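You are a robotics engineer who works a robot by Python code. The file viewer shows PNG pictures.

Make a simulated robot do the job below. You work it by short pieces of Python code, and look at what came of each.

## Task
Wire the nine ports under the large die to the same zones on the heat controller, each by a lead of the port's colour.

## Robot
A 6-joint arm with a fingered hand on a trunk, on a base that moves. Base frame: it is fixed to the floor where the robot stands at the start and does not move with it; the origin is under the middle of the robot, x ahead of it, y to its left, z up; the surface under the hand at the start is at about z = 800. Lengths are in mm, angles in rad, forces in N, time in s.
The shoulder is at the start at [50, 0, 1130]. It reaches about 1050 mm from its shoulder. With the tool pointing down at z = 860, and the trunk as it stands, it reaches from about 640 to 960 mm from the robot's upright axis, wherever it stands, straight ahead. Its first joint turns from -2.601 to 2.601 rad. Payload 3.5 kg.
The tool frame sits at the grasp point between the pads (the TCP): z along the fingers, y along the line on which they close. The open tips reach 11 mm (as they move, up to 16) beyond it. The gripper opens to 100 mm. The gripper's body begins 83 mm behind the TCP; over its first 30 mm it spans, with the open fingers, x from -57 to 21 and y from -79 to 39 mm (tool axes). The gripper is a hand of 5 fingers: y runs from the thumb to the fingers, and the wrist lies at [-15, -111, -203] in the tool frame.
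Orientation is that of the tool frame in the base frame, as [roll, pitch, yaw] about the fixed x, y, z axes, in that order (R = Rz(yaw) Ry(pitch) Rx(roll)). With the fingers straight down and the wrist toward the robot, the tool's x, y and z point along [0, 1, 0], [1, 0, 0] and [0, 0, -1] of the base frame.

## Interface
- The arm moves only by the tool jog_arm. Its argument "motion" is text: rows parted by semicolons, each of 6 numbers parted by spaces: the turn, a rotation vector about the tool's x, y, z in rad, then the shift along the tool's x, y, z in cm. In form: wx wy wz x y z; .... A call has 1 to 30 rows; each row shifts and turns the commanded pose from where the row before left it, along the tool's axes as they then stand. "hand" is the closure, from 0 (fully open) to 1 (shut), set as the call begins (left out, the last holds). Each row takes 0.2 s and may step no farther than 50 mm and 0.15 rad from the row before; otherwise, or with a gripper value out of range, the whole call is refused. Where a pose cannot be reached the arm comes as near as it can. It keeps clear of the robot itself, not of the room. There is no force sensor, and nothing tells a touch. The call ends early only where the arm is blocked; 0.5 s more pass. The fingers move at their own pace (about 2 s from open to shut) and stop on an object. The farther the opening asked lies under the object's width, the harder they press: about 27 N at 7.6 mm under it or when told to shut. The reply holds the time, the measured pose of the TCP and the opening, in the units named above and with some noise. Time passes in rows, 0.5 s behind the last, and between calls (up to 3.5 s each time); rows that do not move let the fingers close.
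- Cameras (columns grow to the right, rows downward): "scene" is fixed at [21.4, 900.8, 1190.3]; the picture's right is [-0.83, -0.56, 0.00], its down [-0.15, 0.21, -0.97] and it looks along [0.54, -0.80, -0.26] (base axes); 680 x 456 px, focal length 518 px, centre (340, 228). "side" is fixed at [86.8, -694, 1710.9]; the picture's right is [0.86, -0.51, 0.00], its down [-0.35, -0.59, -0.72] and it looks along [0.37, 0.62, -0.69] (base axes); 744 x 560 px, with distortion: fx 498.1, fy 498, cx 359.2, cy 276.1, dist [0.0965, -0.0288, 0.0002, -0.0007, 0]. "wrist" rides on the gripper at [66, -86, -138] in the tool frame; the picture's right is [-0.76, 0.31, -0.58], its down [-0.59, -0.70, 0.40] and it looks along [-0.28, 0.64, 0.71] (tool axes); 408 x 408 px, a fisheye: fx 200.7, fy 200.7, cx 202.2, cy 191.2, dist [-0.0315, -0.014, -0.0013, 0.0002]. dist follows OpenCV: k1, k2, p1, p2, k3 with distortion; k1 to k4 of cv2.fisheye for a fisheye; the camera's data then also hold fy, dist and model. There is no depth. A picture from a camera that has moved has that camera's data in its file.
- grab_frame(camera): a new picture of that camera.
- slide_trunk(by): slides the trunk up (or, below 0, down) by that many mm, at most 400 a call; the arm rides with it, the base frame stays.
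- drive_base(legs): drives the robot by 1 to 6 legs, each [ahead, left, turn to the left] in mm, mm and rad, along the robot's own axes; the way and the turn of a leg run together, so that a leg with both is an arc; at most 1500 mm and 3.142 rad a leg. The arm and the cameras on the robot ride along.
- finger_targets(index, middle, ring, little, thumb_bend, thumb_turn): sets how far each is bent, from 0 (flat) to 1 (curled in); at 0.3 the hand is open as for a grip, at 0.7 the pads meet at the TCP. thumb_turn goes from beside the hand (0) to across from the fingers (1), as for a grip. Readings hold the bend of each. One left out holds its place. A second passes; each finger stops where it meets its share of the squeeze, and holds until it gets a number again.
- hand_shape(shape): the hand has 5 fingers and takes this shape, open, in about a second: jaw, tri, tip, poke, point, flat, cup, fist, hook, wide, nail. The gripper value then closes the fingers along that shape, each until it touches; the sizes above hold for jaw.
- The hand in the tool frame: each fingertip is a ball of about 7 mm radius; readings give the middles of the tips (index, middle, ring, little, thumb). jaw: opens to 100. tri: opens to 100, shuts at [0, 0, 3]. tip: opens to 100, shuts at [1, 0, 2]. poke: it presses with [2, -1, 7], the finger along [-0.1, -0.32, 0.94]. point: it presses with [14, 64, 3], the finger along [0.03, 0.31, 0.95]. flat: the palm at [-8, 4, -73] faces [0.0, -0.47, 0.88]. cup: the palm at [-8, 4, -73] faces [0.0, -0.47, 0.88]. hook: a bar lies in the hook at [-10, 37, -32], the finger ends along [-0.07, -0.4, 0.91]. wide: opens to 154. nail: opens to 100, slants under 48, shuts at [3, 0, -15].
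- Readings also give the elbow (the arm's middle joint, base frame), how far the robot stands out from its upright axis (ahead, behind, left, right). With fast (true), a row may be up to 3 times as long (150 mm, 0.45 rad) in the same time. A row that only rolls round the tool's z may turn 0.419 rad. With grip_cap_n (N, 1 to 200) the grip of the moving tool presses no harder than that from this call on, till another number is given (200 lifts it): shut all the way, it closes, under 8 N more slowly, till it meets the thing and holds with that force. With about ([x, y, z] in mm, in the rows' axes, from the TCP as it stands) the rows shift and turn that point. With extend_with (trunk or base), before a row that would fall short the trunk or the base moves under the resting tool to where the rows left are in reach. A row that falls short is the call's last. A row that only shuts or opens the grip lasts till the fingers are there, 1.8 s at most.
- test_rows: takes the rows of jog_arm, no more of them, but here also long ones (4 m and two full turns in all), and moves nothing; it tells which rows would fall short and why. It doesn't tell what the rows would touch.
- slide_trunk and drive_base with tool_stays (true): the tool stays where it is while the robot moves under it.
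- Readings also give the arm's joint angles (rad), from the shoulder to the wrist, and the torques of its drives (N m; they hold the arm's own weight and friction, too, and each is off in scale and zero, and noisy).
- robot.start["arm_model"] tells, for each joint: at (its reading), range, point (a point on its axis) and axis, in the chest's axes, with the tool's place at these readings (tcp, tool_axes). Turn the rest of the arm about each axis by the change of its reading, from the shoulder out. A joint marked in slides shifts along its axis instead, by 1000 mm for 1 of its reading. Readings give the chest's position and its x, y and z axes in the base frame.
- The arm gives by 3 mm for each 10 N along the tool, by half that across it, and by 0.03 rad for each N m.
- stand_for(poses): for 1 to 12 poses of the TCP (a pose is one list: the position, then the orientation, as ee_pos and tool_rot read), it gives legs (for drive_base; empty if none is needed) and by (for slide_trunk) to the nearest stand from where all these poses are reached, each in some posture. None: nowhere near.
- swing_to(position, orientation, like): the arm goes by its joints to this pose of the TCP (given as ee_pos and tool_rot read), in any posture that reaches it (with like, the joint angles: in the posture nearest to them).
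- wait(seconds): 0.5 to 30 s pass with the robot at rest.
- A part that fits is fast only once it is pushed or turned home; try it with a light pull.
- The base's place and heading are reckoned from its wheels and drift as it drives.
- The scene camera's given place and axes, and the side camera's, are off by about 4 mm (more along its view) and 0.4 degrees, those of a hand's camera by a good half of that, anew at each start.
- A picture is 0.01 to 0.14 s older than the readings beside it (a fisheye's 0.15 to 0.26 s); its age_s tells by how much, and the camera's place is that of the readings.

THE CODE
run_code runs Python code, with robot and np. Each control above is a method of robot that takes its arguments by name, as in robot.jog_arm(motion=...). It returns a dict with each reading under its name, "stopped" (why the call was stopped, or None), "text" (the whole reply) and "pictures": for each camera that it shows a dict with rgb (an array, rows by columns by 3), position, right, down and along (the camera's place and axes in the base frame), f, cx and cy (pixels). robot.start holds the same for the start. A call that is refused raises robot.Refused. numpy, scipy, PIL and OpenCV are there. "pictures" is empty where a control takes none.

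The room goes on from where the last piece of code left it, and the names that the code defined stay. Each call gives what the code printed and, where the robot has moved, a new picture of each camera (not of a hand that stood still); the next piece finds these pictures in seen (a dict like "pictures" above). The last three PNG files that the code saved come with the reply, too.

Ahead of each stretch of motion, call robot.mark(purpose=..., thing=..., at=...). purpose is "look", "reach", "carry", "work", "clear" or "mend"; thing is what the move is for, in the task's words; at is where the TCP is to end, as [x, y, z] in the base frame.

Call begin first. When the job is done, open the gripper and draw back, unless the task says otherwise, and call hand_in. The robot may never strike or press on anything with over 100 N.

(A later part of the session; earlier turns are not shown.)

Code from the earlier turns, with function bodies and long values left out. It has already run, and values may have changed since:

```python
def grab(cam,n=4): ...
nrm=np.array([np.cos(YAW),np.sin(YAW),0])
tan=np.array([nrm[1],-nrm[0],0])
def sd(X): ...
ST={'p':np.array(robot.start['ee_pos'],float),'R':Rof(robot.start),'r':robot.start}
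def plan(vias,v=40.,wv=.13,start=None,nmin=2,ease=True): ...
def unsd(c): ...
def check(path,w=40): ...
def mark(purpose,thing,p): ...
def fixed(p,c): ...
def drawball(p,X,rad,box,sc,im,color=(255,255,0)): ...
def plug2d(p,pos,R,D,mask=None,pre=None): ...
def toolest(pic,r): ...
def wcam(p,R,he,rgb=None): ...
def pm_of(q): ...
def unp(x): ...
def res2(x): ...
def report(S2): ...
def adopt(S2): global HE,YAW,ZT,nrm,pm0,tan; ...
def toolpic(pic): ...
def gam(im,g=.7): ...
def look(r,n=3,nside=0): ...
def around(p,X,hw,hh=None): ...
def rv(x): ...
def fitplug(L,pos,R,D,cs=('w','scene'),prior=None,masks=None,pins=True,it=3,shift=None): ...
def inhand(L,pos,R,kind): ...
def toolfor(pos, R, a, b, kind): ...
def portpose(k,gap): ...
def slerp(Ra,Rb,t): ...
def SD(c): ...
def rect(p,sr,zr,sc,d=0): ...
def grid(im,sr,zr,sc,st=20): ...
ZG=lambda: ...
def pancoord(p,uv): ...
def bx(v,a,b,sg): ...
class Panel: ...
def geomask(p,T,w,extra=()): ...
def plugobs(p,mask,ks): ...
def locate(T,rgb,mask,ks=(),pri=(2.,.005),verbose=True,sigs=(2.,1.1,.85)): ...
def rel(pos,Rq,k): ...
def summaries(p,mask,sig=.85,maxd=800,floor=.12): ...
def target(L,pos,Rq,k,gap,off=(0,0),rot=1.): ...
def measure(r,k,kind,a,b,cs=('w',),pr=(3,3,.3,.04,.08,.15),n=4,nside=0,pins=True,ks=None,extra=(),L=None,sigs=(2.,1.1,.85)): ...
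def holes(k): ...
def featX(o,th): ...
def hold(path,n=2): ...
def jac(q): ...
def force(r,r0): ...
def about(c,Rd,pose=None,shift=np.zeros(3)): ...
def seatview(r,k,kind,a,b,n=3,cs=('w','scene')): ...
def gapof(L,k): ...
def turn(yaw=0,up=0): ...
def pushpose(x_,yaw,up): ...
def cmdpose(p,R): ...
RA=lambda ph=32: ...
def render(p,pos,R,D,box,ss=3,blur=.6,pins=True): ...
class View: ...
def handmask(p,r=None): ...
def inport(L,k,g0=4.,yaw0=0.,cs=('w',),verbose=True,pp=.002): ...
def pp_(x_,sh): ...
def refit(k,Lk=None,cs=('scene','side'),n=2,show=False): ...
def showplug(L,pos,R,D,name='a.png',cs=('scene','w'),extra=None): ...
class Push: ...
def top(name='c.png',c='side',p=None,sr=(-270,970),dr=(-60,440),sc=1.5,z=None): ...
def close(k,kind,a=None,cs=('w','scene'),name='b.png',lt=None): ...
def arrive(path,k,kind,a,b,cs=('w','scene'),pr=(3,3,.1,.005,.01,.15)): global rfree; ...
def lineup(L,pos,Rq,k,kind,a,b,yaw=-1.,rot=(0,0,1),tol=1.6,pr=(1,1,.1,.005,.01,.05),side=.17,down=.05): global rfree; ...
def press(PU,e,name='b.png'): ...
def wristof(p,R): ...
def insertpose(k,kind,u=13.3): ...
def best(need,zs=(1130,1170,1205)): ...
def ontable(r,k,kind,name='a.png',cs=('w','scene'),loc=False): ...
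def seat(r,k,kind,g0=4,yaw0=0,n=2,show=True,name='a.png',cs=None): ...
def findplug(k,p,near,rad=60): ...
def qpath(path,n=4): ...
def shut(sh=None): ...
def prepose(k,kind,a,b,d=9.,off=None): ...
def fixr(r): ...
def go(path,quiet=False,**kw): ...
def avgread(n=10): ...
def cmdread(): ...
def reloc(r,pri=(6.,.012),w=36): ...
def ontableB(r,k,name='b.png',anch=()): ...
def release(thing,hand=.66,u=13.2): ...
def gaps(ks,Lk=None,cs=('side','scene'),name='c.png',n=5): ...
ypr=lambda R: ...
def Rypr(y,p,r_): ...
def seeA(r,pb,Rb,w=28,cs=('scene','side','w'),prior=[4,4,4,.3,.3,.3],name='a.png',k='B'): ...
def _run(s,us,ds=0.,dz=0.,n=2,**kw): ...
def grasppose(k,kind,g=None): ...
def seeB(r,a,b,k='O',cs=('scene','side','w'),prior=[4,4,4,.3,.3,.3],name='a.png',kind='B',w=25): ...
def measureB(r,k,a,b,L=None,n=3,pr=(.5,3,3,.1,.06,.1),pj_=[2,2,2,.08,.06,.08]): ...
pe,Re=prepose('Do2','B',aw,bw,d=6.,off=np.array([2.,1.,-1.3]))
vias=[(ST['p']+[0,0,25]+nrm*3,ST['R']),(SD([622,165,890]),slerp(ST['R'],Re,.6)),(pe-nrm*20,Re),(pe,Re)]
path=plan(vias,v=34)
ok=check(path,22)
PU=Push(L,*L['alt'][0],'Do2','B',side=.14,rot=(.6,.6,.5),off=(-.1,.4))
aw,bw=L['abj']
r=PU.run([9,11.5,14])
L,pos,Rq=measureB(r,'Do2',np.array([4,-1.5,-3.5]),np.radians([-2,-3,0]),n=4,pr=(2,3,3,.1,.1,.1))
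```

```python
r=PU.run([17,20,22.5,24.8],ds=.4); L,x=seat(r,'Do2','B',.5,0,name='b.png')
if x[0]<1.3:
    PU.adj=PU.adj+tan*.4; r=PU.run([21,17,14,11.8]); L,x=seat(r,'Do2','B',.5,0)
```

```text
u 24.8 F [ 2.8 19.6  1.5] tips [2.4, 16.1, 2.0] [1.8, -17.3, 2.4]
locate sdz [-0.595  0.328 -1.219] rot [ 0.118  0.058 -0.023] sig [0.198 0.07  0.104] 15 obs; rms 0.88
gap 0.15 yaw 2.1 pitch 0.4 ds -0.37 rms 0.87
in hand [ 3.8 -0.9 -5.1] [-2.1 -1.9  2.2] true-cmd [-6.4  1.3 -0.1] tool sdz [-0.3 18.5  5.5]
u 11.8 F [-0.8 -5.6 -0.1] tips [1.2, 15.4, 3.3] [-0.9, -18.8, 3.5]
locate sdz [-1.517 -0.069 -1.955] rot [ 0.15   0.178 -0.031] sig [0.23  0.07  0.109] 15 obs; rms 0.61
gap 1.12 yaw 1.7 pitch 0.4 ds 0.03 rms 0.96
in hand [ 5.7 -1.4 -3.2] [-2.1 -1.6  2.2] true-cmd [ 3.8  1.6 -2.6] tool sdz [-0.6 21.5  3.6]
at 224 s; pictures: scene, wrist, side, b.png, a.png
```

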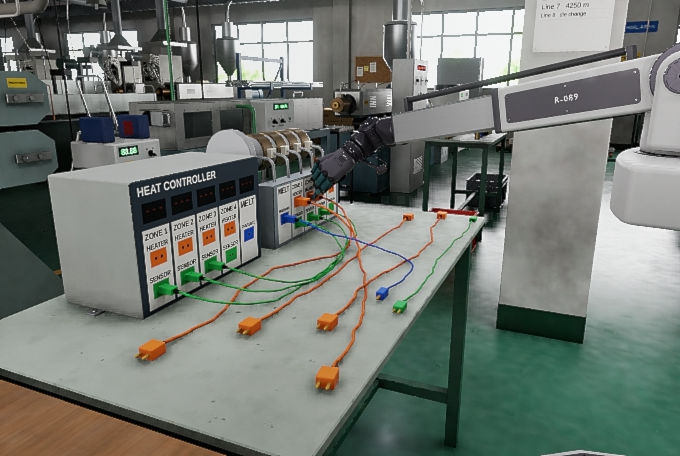

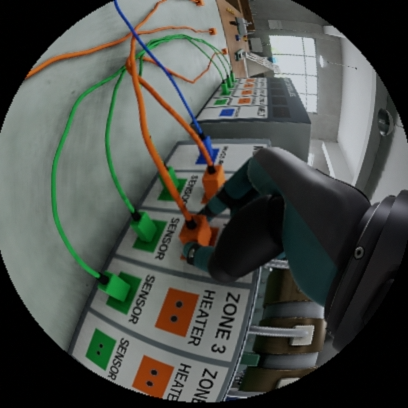

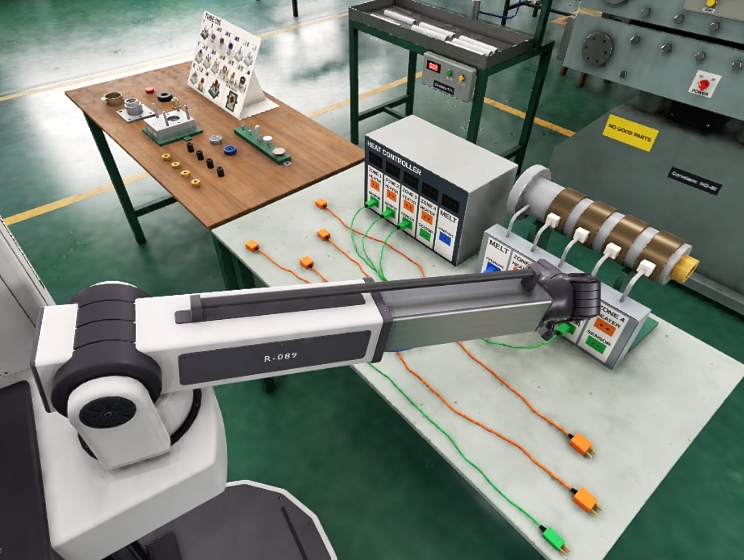

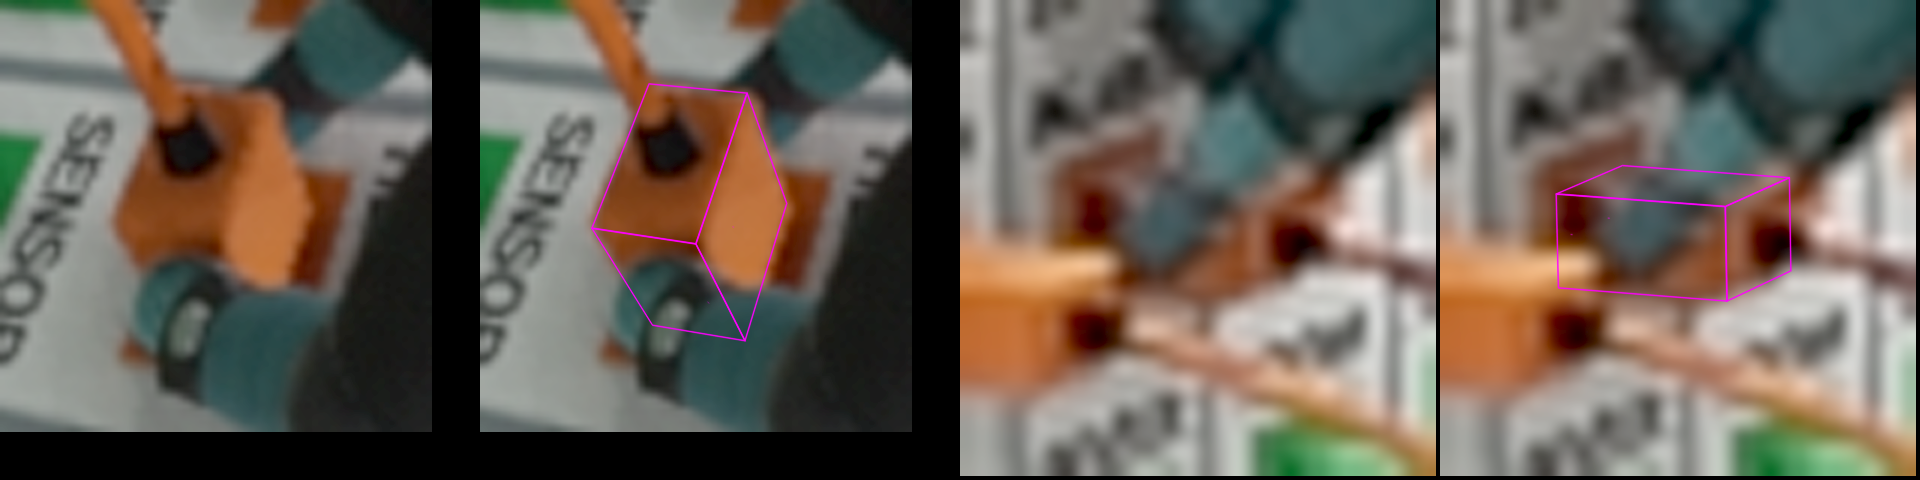

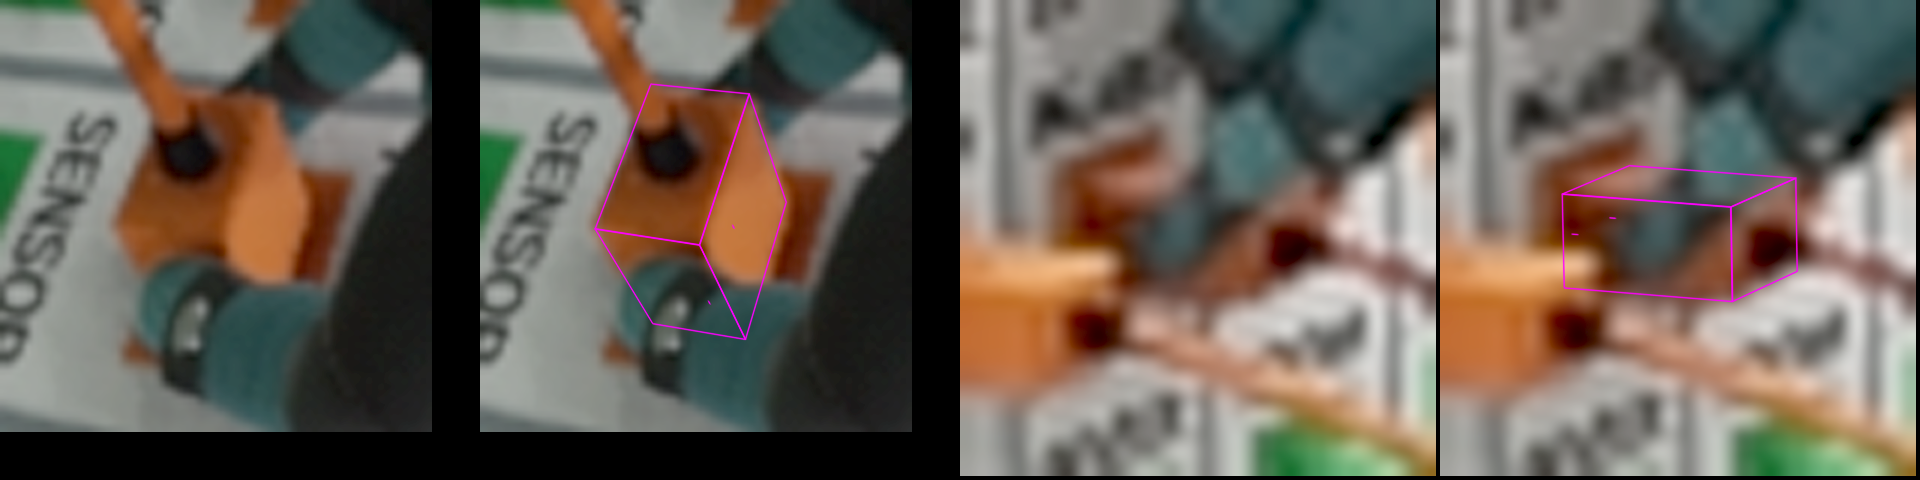

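```python
COFF=np.array([0.,1.3,.2])
k='ObR'; refit(k,n=3); gp,gR=cmdpose(*grasppose(k,'B')); st=PU.at(14.5); c0=sd(st[0]); c1=sd(gp)
vias=[(SD(c0+[5,26,20]),st[1]),(SD([715,140,905]),slerp(st[1],gR,.55)),(gp+[0,0,30],gR),(gp,gR)]
path=plan(vias,start=st); print([int(np.linalg.norm(wristof(*t_)-[25,-191,1206])) for t_ in path])
r=release('orange lead plug in die zone 2',.59,14.5)
ok=check(path,43)
if ok:
    mark('reach','orange lead plug for die zone 3',gp); r=go(hold(path),quiet=True); print(r['width'],r['fingertips'][0],r['fingertips'][4]); L,aw,bw,bs=ontableB(r,k)
    if abs(aw[0]-5)<2.5 and abs(aw[1])<3 and abs(aw[2]+4)<2:
        r=shut(); L,aw,bw,bs=ontableB(r,k)
```

```text
ObR moved [0. 0.] 0.0 now [821.5 211.6 808.8] -91.0
[737, 706, 680, 661, 645, 632, 621, 612, 603, 597, 593, 593, 597, 607, 616, 621]
16 rows; clearance {'diebox': (27.9, 9, 0), 'cond': (38.3, 10, 0), 'table': (2.9, 4, 15)} every row is in reach
40.9 [-0.5, 28.4, 3.9] [-0.2, -29.2, 2.3]
locate sdz [-2.272 -0.661 -0.154] rot [-0.037  0.074  0.085] sig [0.595 0.542 0.58 ] 10 obs; rms 0.75
side [ 5.4 -0.8 -3.9] [ 0.1  0.  -0.6] moved [0.5 0.1] | wrist [ 5.4 -0.1 -3.5] [ 0.1  0.  -0.5] true-cmd [ 0.6  1.8 -0.6]
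closed w 18.1 [0.9, 15.2, 2.7] [0.4, -18.0, 1.2]
locate sdz [-1.625 -0.476 -0.136] rot [-0.013  0.07   0.086] sig [0.59  0.535 0.58 ] 10 obs; rms 0.66
side [ 4.2 -0.1 -3.9] [0.1 0.  1. ] moved [-0.1  0.7] | wrist [ 4.2  0.1 -3.2] [ 0.1 -0.   1. ] true-cmd [ 0.5  1.2 -0.5]
at 231 s; pictures: scene, wrist, side, b.png
```

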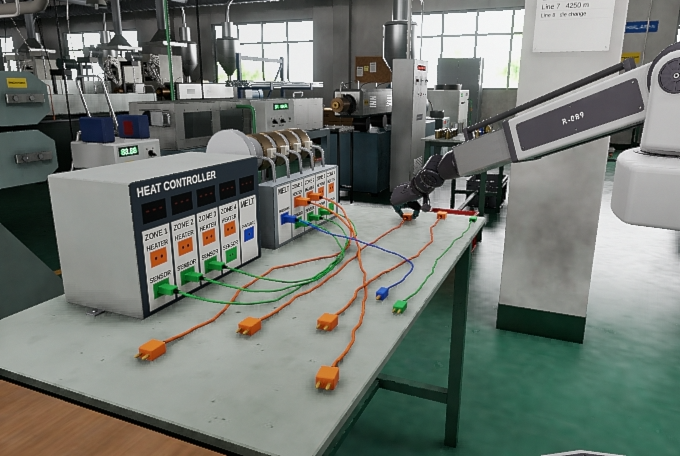

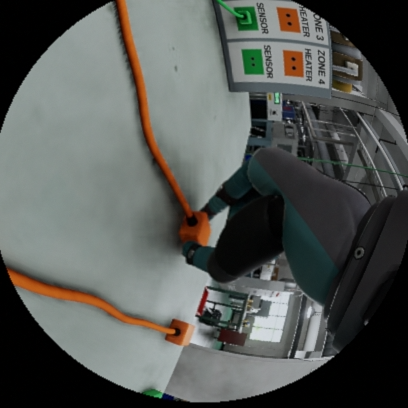

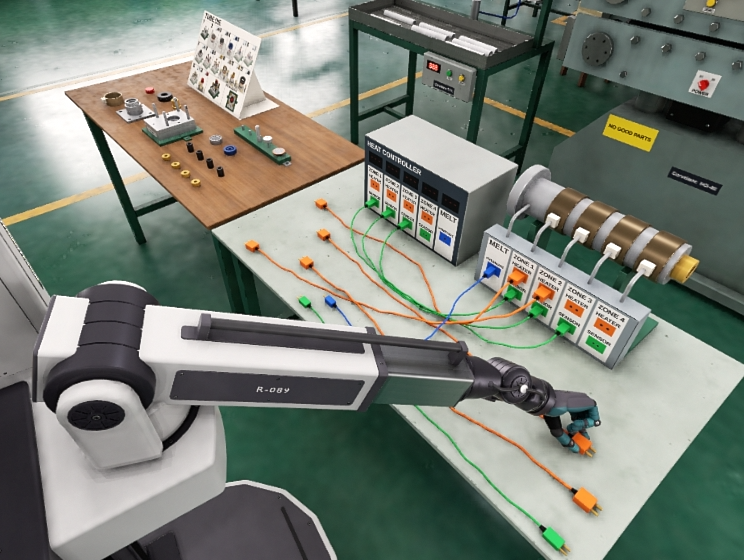

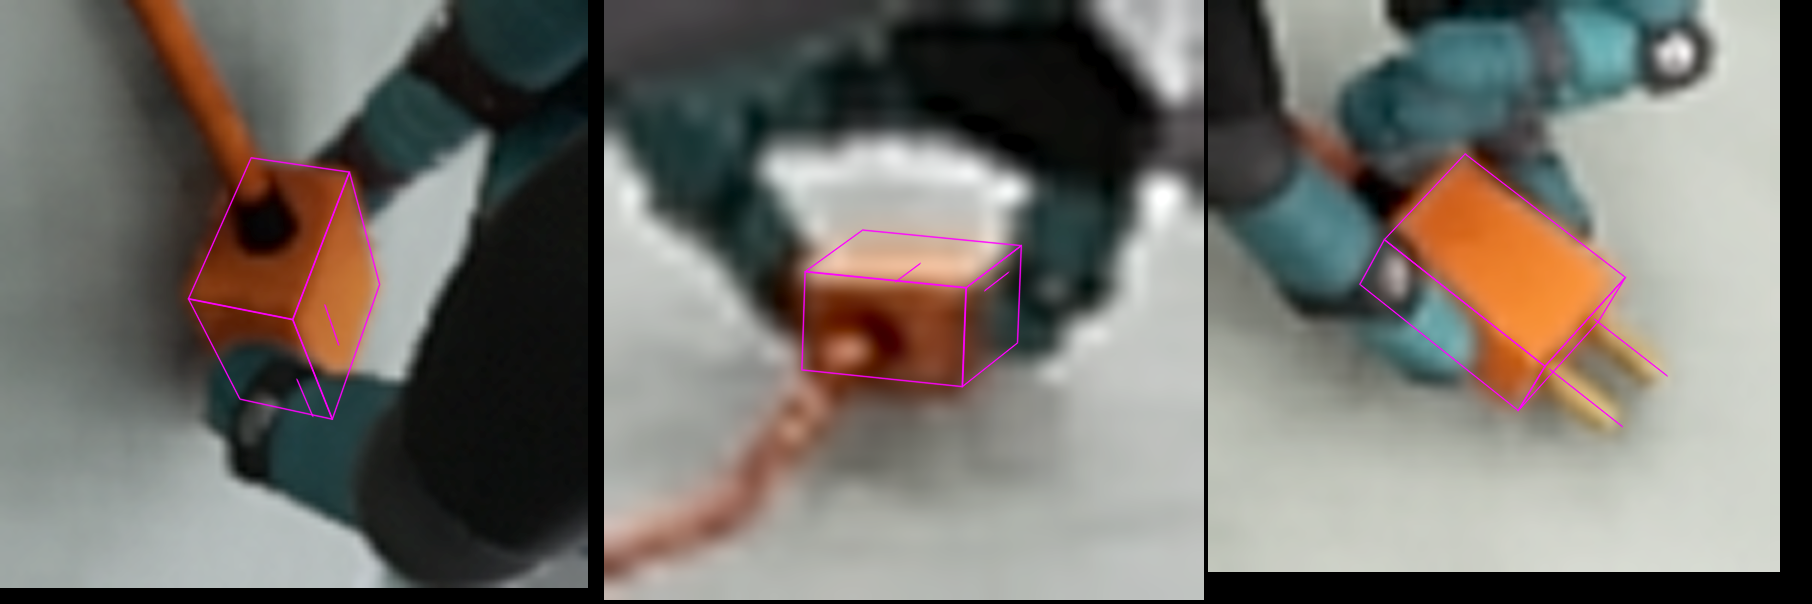

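```python
aw=np.array([4.3,-.7,-3.2]); bw=np.radians([-1.5,-2,0.])
pe,Re=prepose('Do3','B',aw,bw,d=6.,off=np.array([2.3,.9,-1.7])); c0=sd(ST['p']); c1=sd(pe)
vias=[(ST['p']+[0,0,25]+nrm*2,ST['R']),(SD([715,150,890]),slerp(ST['R'],Re,.6)),(pe-nrm*20,Re),(pe,Re)]
path=plan(vias,v=34); ok=check(path,22)
if ok:
    mark('carry','orange lead plug to die zone 3',pe); r=go(hold(path),quiet=True); rfree=r; print(r['width'],r['fingertips'][0],r['fingertips'][4]); L,pos,Rq=measureB(r,'Do3',aw,bw,pr=(1,3,3,.1,.06,.1))
```

```text
16 rows; clearance {'diebox': (27.4, 10, 15), 'cond': (42.1, 10, 15), 'table': (19.4, 4, 0)} every row is in reach
17.8 [0.9, 15.2, 2.7] [1.3, -17.9, 2.6]
locate sdz [-0.988 -1.321 -2.554] rot [0.026 0.069 0.006] sig [0.263 0.089 0.17 ] 14 obs; rms 0.58
in hand [ 3.3  -0.16 -3.59] [-2.7 -5.  -0.2] sig [0.55 0.4  0.26 0.01 0.01 0.01]
pin tip ds -2.07 d 7.54 dz -0.25; roll/pitch/yaw [-0.9 -2.9 -0.2]
joint: pin tip ds -1.03 d 8.86 dz 0.27; roll/pitch/yaw [-1.2 -2.7 -0.3] [-1.3 -1.   0.7] [0.41 0.31 0.21 0.01 0.01 0.01]
joint in hand [ 2.  -1.1 -3. ] [-3.  -4.8 -0.4] true-cmd [ 1.544  2.354 -3.019]
at 234 s; pictures: scene, wrist, side, a.png
```

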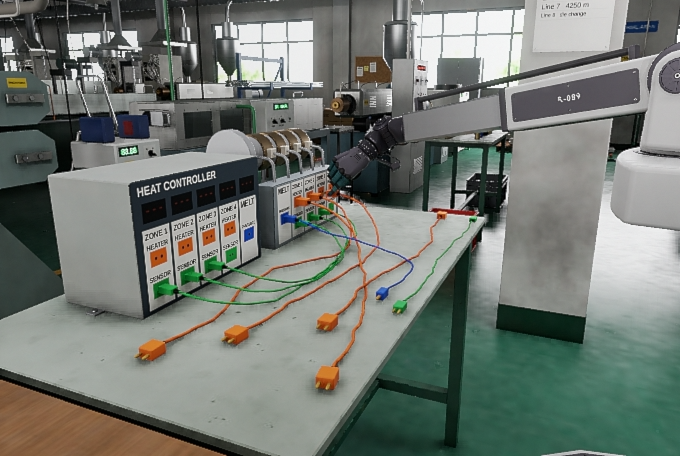

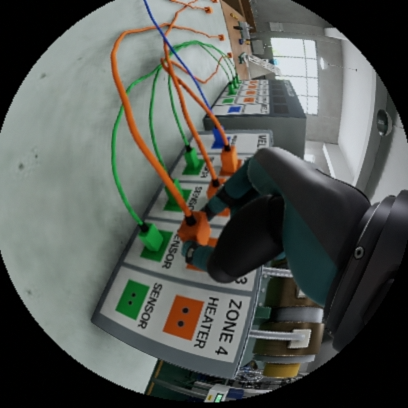

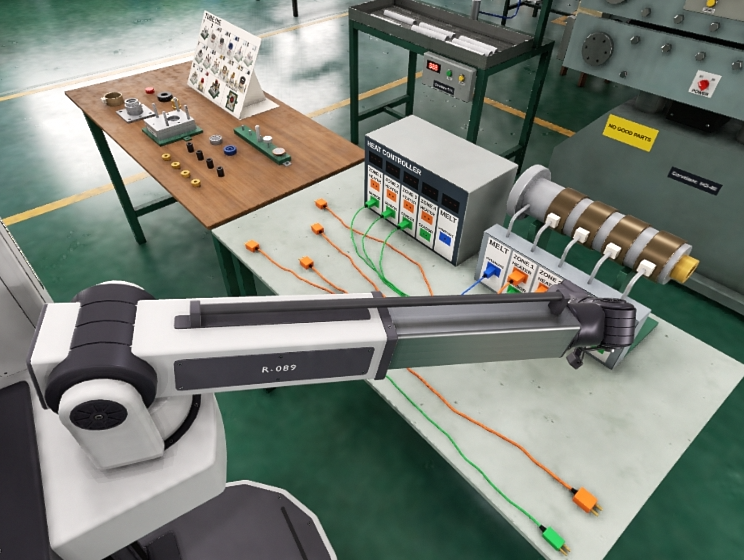

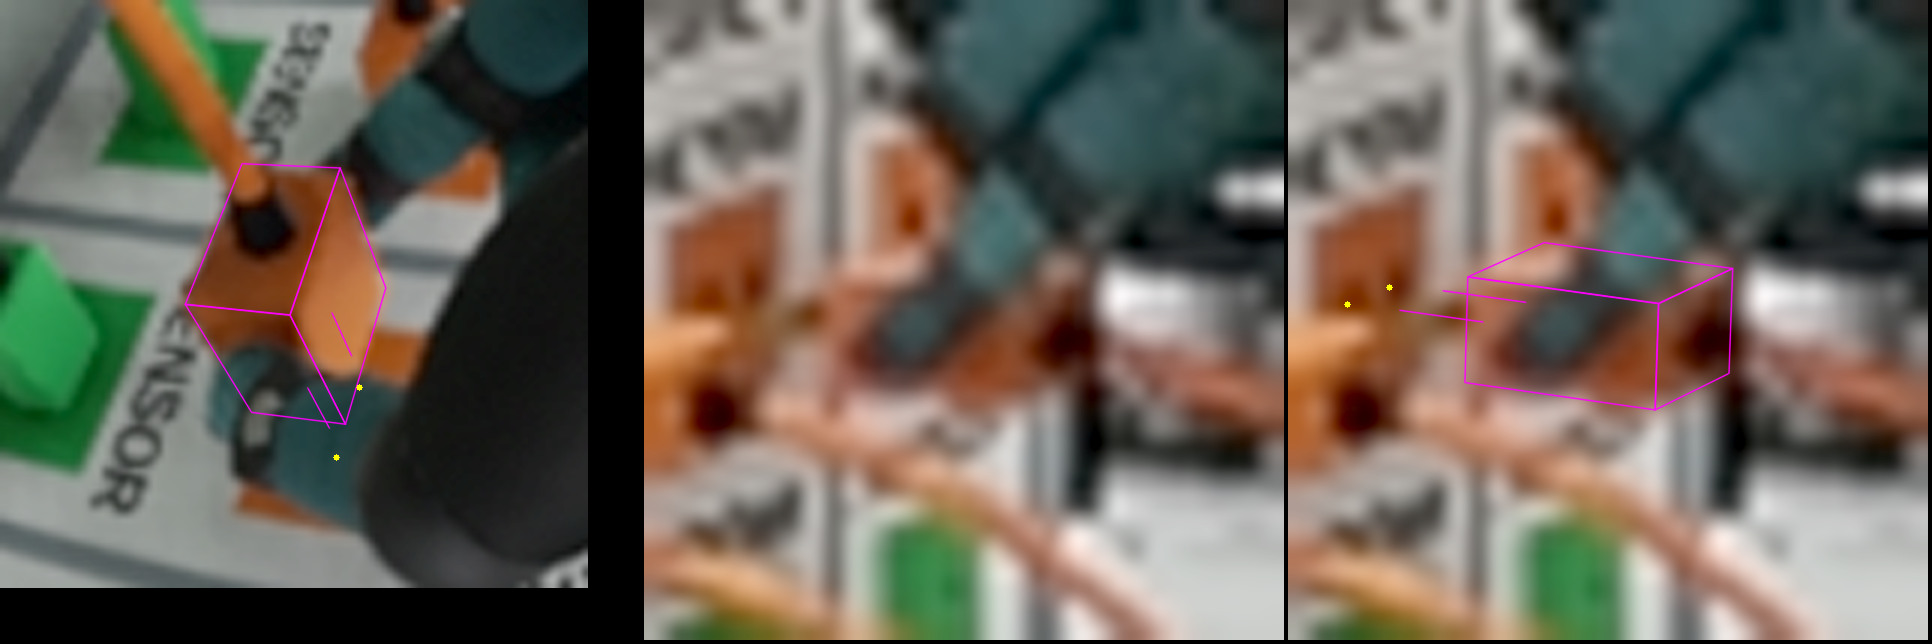

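```python
PU=Push(L,*L['plug'],'Do3','B',side=.14,rot=(.6,.7,.5),off=(.2,.9)); mark('work','orange lead plug into die zone 3',PU.at(13.3)[0]); aw,bw=L['ab']
r=PU.run([-5,-2,1.5,4.5,7.5]); L,pos,Rq=measureB(r,'Do3',aw-[1,0,.5],bw*.6,n=4,pr=(2,3,3,.1,.1,.1))
```

```text
u 7.5 F [2.6 5.4 0.6] tips [0.9, 15.2, 2.7] [1.3, -17.9, 2.6]
locate sdz [ 0.226 -0.898 -0.811] rot [ 0.084  0.046 -0.116] sig [0.363 0.1   0.2  ] 10 obs; rms 0.35
in hand [ 0.74 -1.37 -2.71] [-3.6 -3.3  3.4] sig [0.47 0.37 0.24 0.01 0.01 0.01]
pin tip ds -0.08 d -2.76 dz 2.14; roll/pitch/yaw [-1.4  0.7  3.6]
joint: pin tip ds -0.39 d -2.80 dz 2.09; roll/pitch/yaw [-1.4  0.7  4.1] [ 0.1  0.1 -0. ] [0.39 0.27 0.19 0.01 0.01 0.01]
joint in hand [ 0.8 -1.3 -2.7] [-3.6 -3.2  3.9] true-cmd [-0.686  2.342 -1.8  ]
at 236 s; pictures: scene, wrist, side, a.png
```

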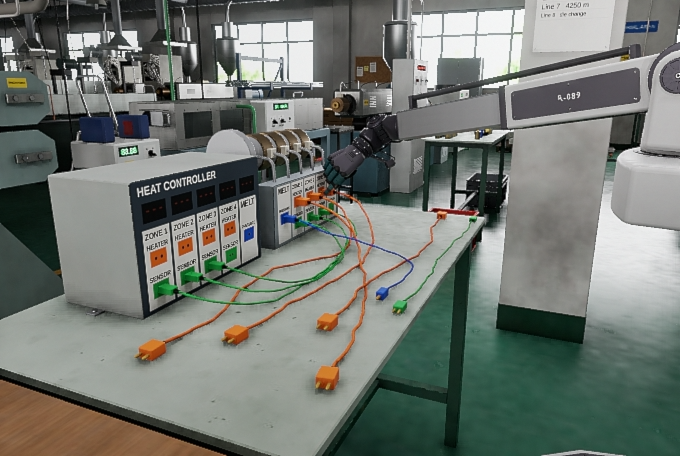

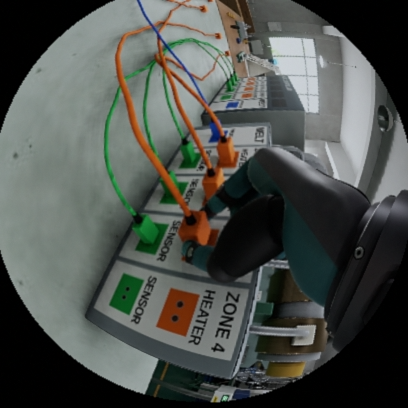

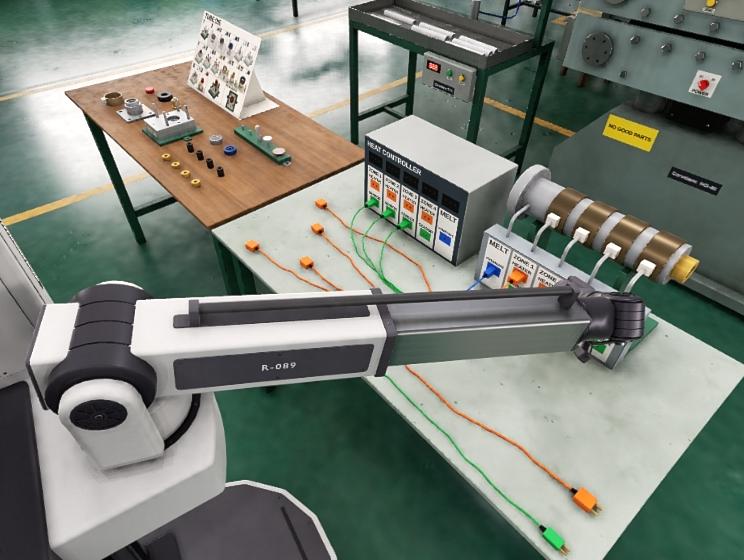

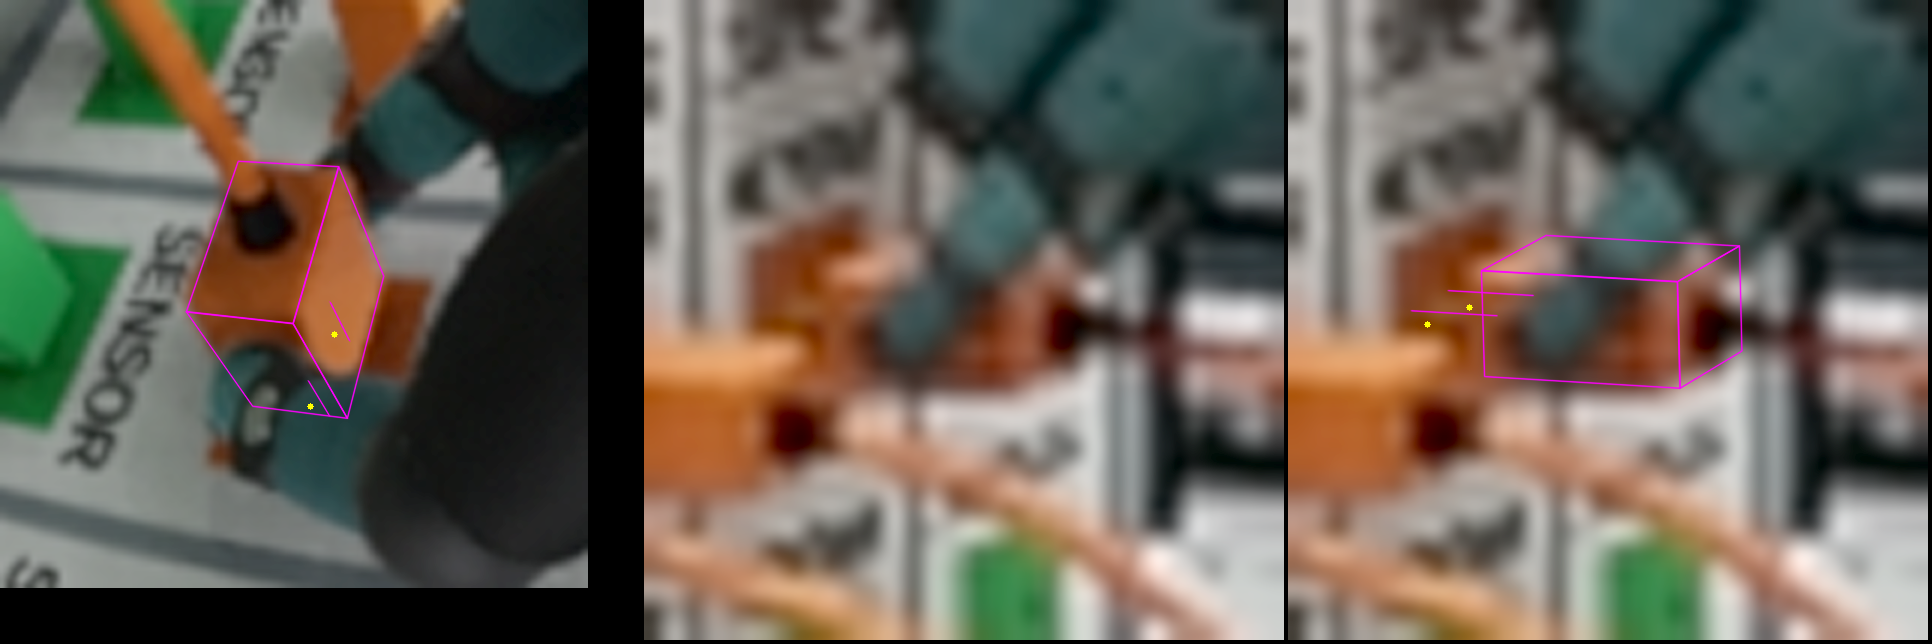

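```python
PU.adj=np.array([0,0,-.5])-tan*1.1
r=PU.run([9,11.5,14]); L,pos,Rq=measureB(r,'Do3',np.array([2.5,-.7,-3.5]),np.radians([-2,-3,0]),n=4,pr=(.6,3,3,.1,.1,.1),pj_=[.6,2,2,.08,.06,.08])
```

```text
u 14 F [ 3.6 11.2  1.6] tips [0.4, 16.0, 3.6] [2.3, -18.2, 2.2]
locate sdz [-0.902 -1.039 -2.301] rot [ 0.043 -0.021 -0.14 ] sig [0.302 0.092 0.183] 9 obs; rms 0.56
in hand [ 1.86 -0.14 -3.91] [-2.2 -3.5  1.8] sig [0.42 0.32 0.21 0.01 0.01 0.01]
pin tip ds -0.70 d -7.76 dz 1.31; roll/pitch/yaw [-0.1  0.5  2. ]
joint: pin tip ds -0.70 d -7.76 dz 1.31; roll/pitch/yaw [-0.1  0.5  2. ] [0. 0. 0.] [0.34 0.26 0.18 0.01 0.01 0.01]
joint in hand [ 1.9 -0.1 -3.9] [-2.2 -3.5  1.8] true-cmd [-3.212  1.846 -0.665]
at 237 s; pictures: scene, wrist, side, a.png
```

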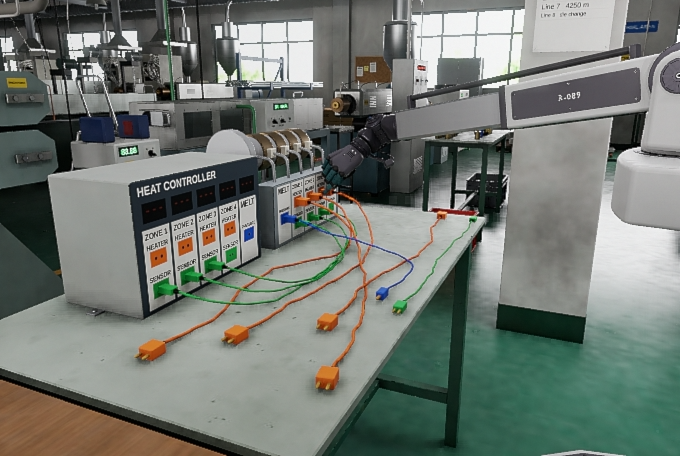

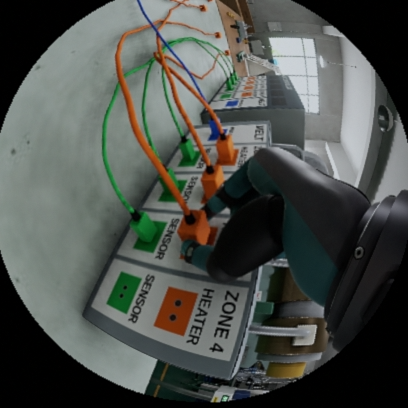

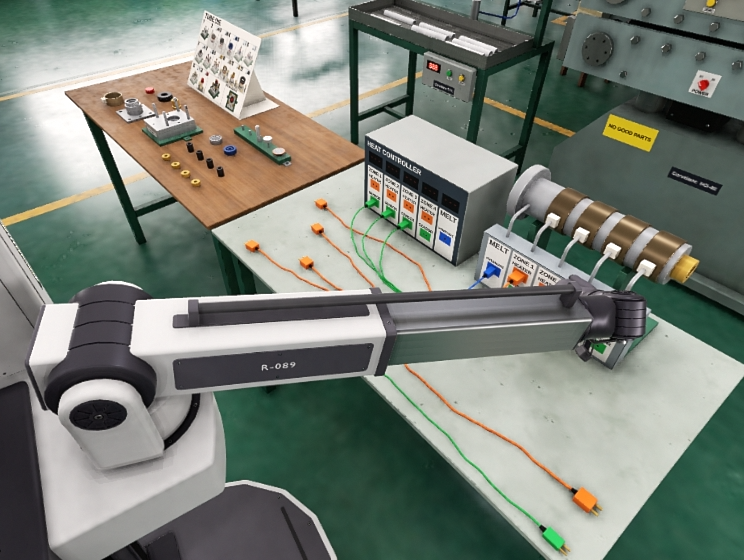

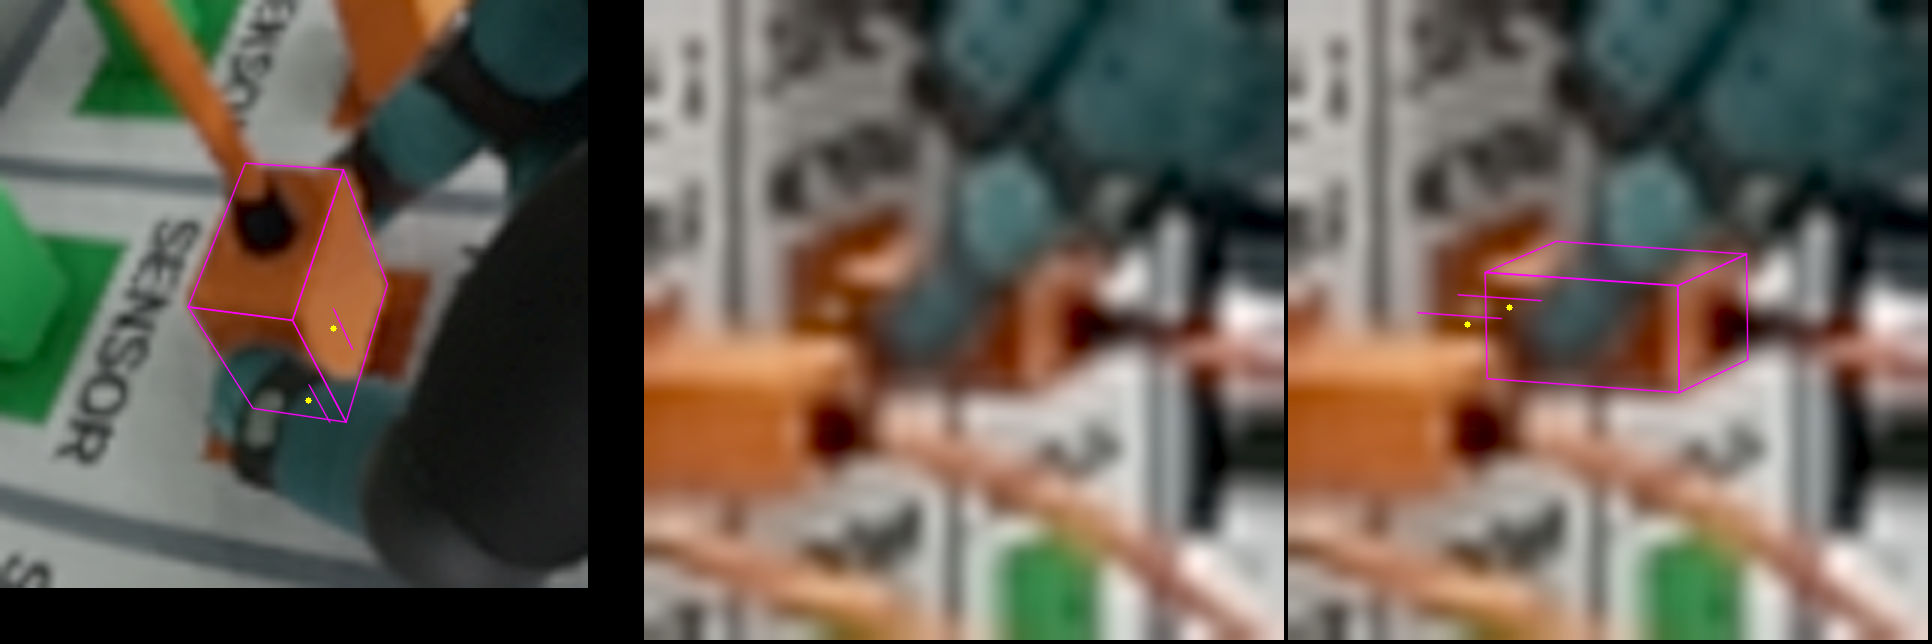

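```python
PU.adj=PU.adj+[0,0,-.3]
r=PU.run([17,20,22.3,24.5]); L,x=seat(r,'Do3','B',.5,0,name='b.png')
if x[0]<1.4:
    r=PU.run([21,17,14,11.5]); L,x=seat(r,'Do3','B',.5,0)
Lk={c:fixed(grab(c,3),c) for c in ('scene','side')}
for k_ in ['OdR','GdR']: refit(k_,Lk)
top(p=Lk['scene']);
```

```text
u 24.5 F [ 4.9 20.1  1.6] tips [0.8, 17.2, 4.4] [2.5, -16.5, 1.7]
locate sdz [-0.371  0.449 -1.159] rot [ 0.027 -0.009 -0.141] sig [0.227 0.089 0.16 ] 10 obs; rms 0.74
gap 0.15 yaw 1.9 pitch 0.5 ds -0.36 rms 0.82
in hand [ 1.   0.3 -4.6] [-2.1 -3.8  1.6] true-cmd [-7.6  2.  -0.6] tool sdz [ 0.9 15.6  4.8]
u 11.5 F [ 2.2 -2.8 -0.1] tips [0.3, 17.8, 3.1] [0.4, -17.2, 2.0]
locate sdz [-0.347 -0.428 -1.058] rot [ 0.101 -0.051 -0.026] sig [0.304 0.092 0.178] 9 obs; rms 0.56
gap 0.53 yaw 2.7 pitch 0.4 ds -0.61 rms 0.9
in hand [ 3.3  0.2 -3.2] [-2.1 -3.3  2.6] true-cmd [ 2.7  2.1 -2.5] tool sdz [ 0.7 18.4  3.5]
OdR moved [-0.  0.] 0.1 now [882.  300.  808.8] -88.7
GdR moved [0. 0.] 0.0 now [882.4 395.3 806.1] -90.0
at 240 s; pictures: scene, wrist, side, b.png, a.png, c.png
```

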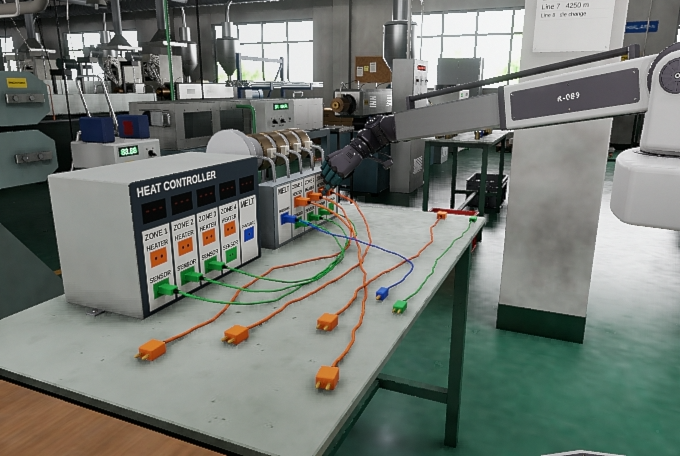

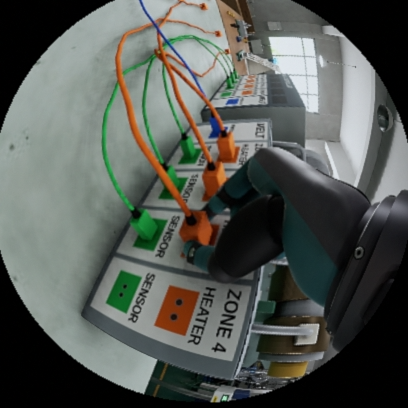

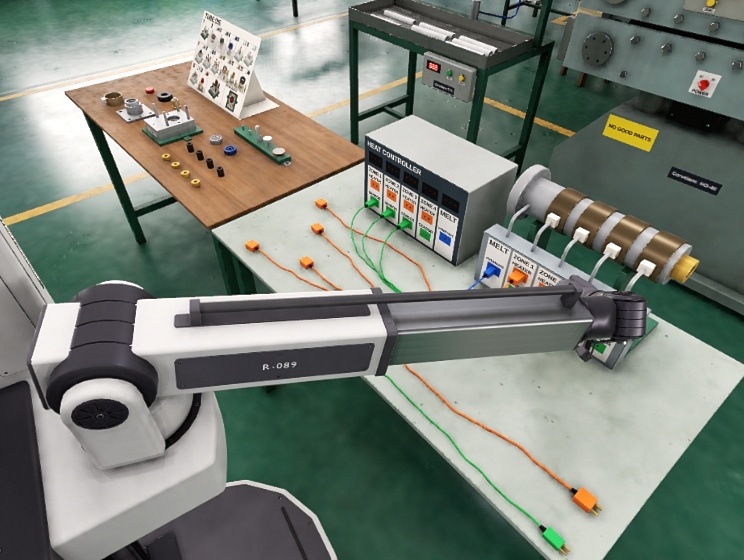

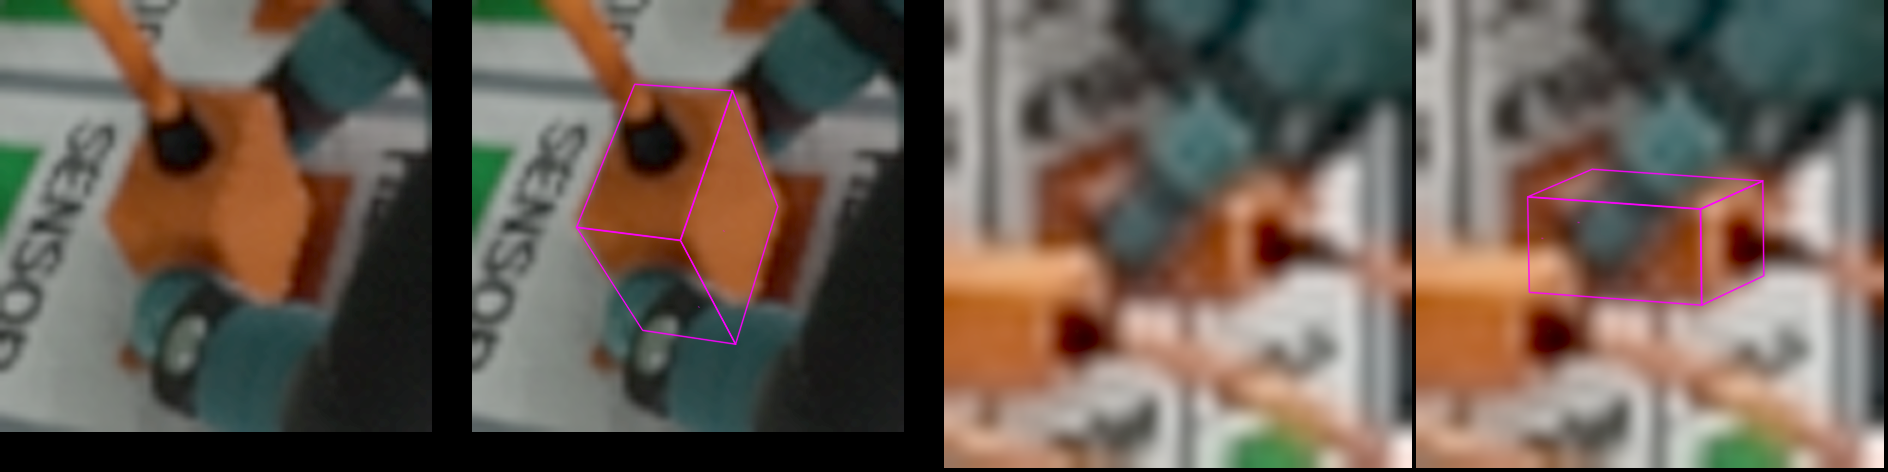

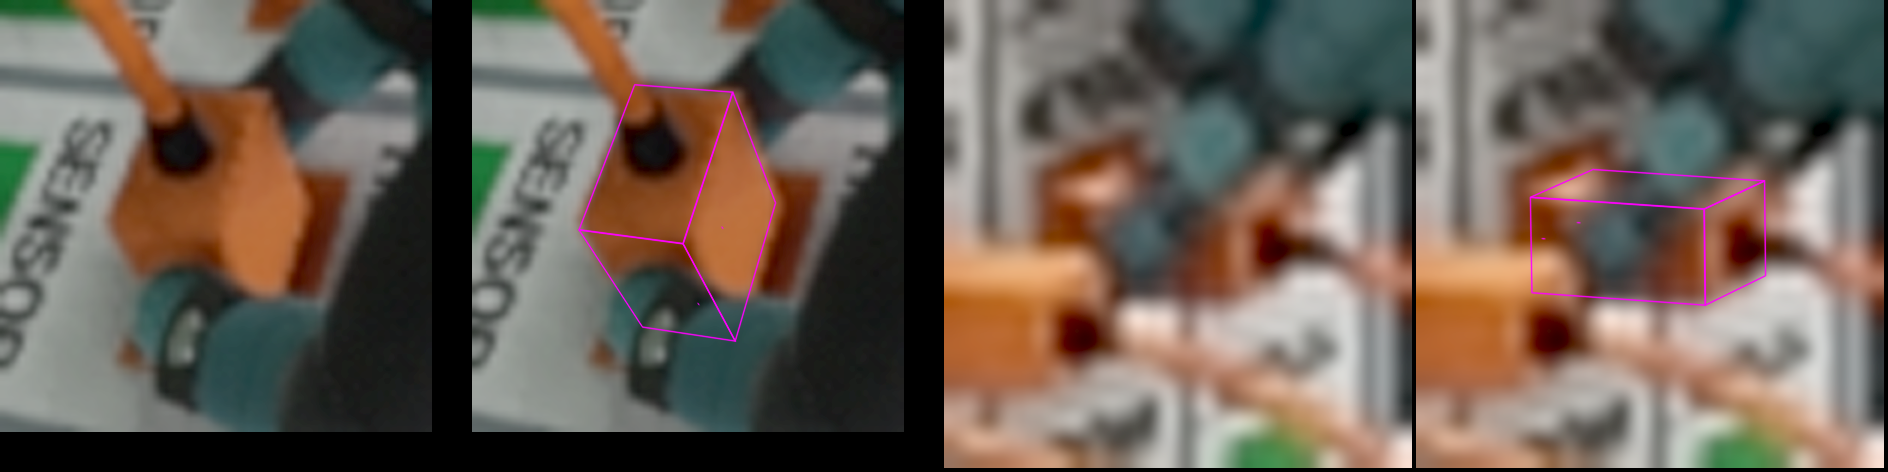

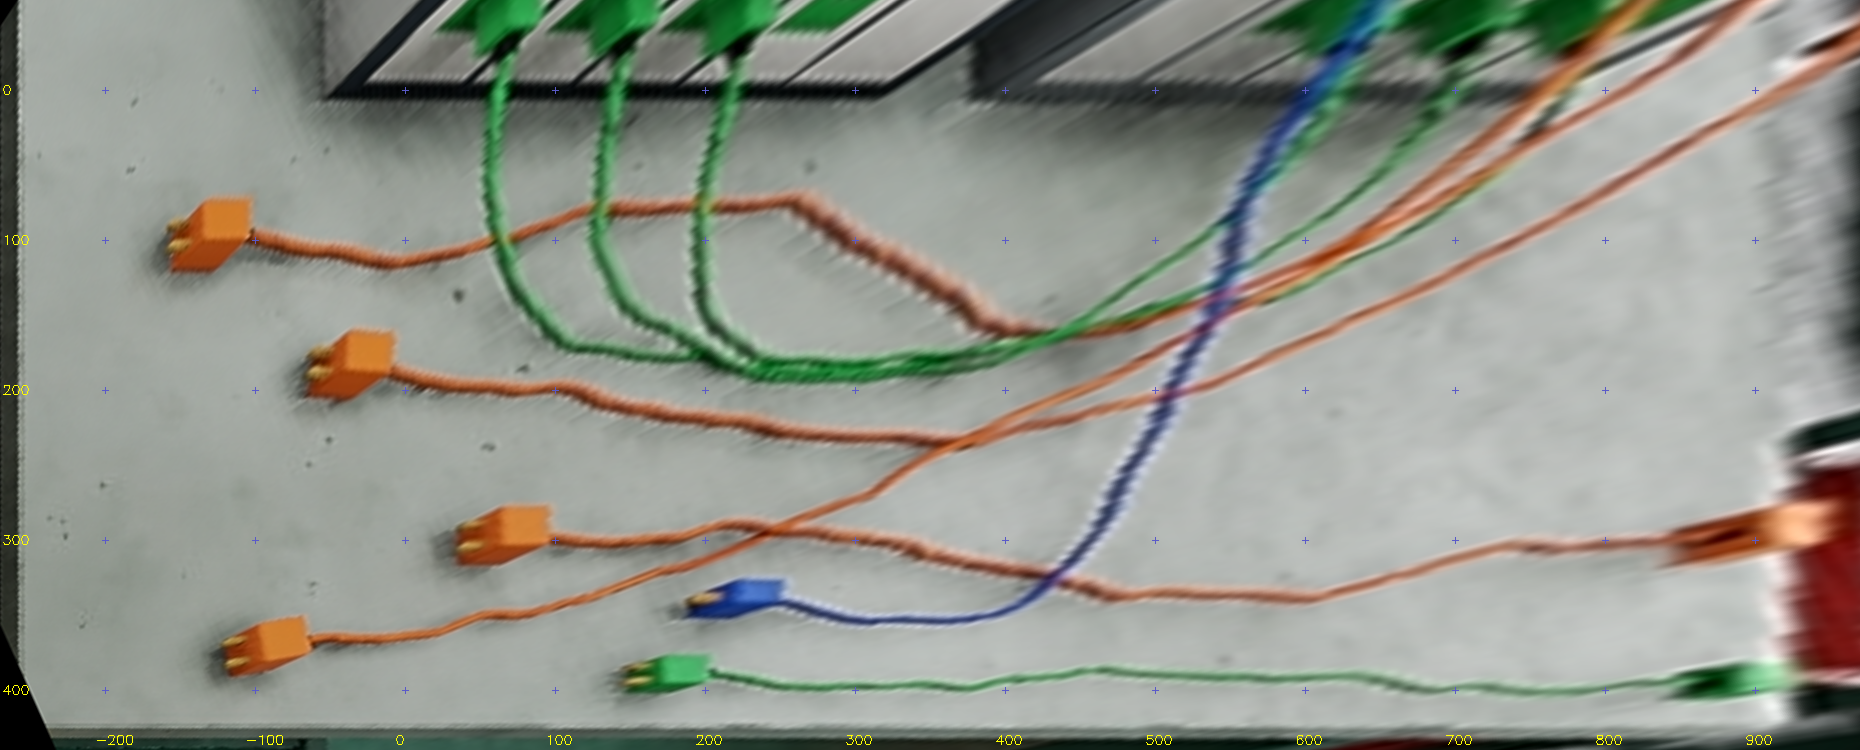

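```python
r=PU.run([10.],n=1); L,x=seat(r,'Do3','B',.5,0,show=False)
if x[0]<1.5:
    COFF=np.array([-.6,.8,-.2])
    k='GdR'; gp,gR=cmdpose(*grasppose(k,'B')); st=PU.at(14); c0=sd(st[0]); c1=sd(gp)
    vias=[(SD(c0+[5,26,20]),st[1]),(SD([785,230,905]),slerp(st[1],gR,.55)),(gp+[0,0,26],gR),(gp,gR)]
    path=plan(vias,start=st); print([int(np.linalg.norm(wristof(*t_)-[25,-191,1206])) for t_ in path])
    r=release('orange lead plug in die zone 3',.59,14)
    ok=check(path,36); print(qpath(path,2))
    if ok:
        mark('reach','green lead plug for die zone 4',gp); r=go(hold(path),quiet=True,hand=.66); print(r['width'],r['fingertips'][0],r['fingertips'][4]); L,aw,bw,bs=ontableB(r,k)
```

```text
u 10.0 F [ 2.  -6.1 -1. ] tips [-0.6, 16.4, 4.3] [0.4, -17.2, 2.0]
locate sdz [-0.623 -0.735 -0.89 ] rot [ 0.112 -0.008 -0.066] sig [0.293 0.093 0.178] 10 obs; rms 0.62
gap 0.29 yaw 1.7 pitch 0.4 ds -0.35 rms 0.88
in hand [ 3.6  0.4 -3. ] [-2.1 -3.4  1.7] true-cmd [ 4.2  2.1 -2.8] tool sdz [ 0.8 18.5  3.4]
[777, 749, 715, 685, 660, 638, 617, 597, 578, 559, 541, 526, 514, 506, 506, 515, 520]
17 rows; clearance {'diebox': (21.8, 9, 0), 'cond': (31.6, 10, 0), 'table': (1.0, 4, 16)} every row is in reach
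[[ 0.31  1.41  0.3   0.93 -1.33 -2.47]
 [ 0.38  1.41  0.23  0.93 -1.28 -2.45]
 [ 0.43  1.39  0.18  0.92 -1.11 -2.36]
 [ 0.47  1.36  0.14  0.9  -0.93 -2.24]
 [ 0.51  1.33  0.1   0.84 -0.75 -2.11]
 [ 0.55  1.3   0.06  0.76 -0.58 -1.95]
 [ 0.6   1.25  0.03  0.61 -0.41 -1.71]
 [ 0.64  1.17  0.03  0.32 -0.25 -1.34]
 [ 0.64  1.1   0.04  0.39 -0.18 -1.41]
 [ 0.64  1.1   0.04  0.39 -0.18 -1.41]]
31.1 [0.2, 24.1, 3.9] [-0.7, -25.7, 3.0]
locate sdz [-0.234  0.17  -0.139] rot [-0.067  0.025  0.073] sig [0.972 0.828 0.875] 8 obs; rms 0.93
side [ 5.   0.1 -4.9] [ 0.   0.1 -0.5] moved [0.1 0.2] | wrist [ 5.   0.5 -2.8] [ 0.   0.1 -0.5] true-cmd [-0.7  0.1 -0.3]
at 245 s; pictures: scene, wrist, side, b.png
```

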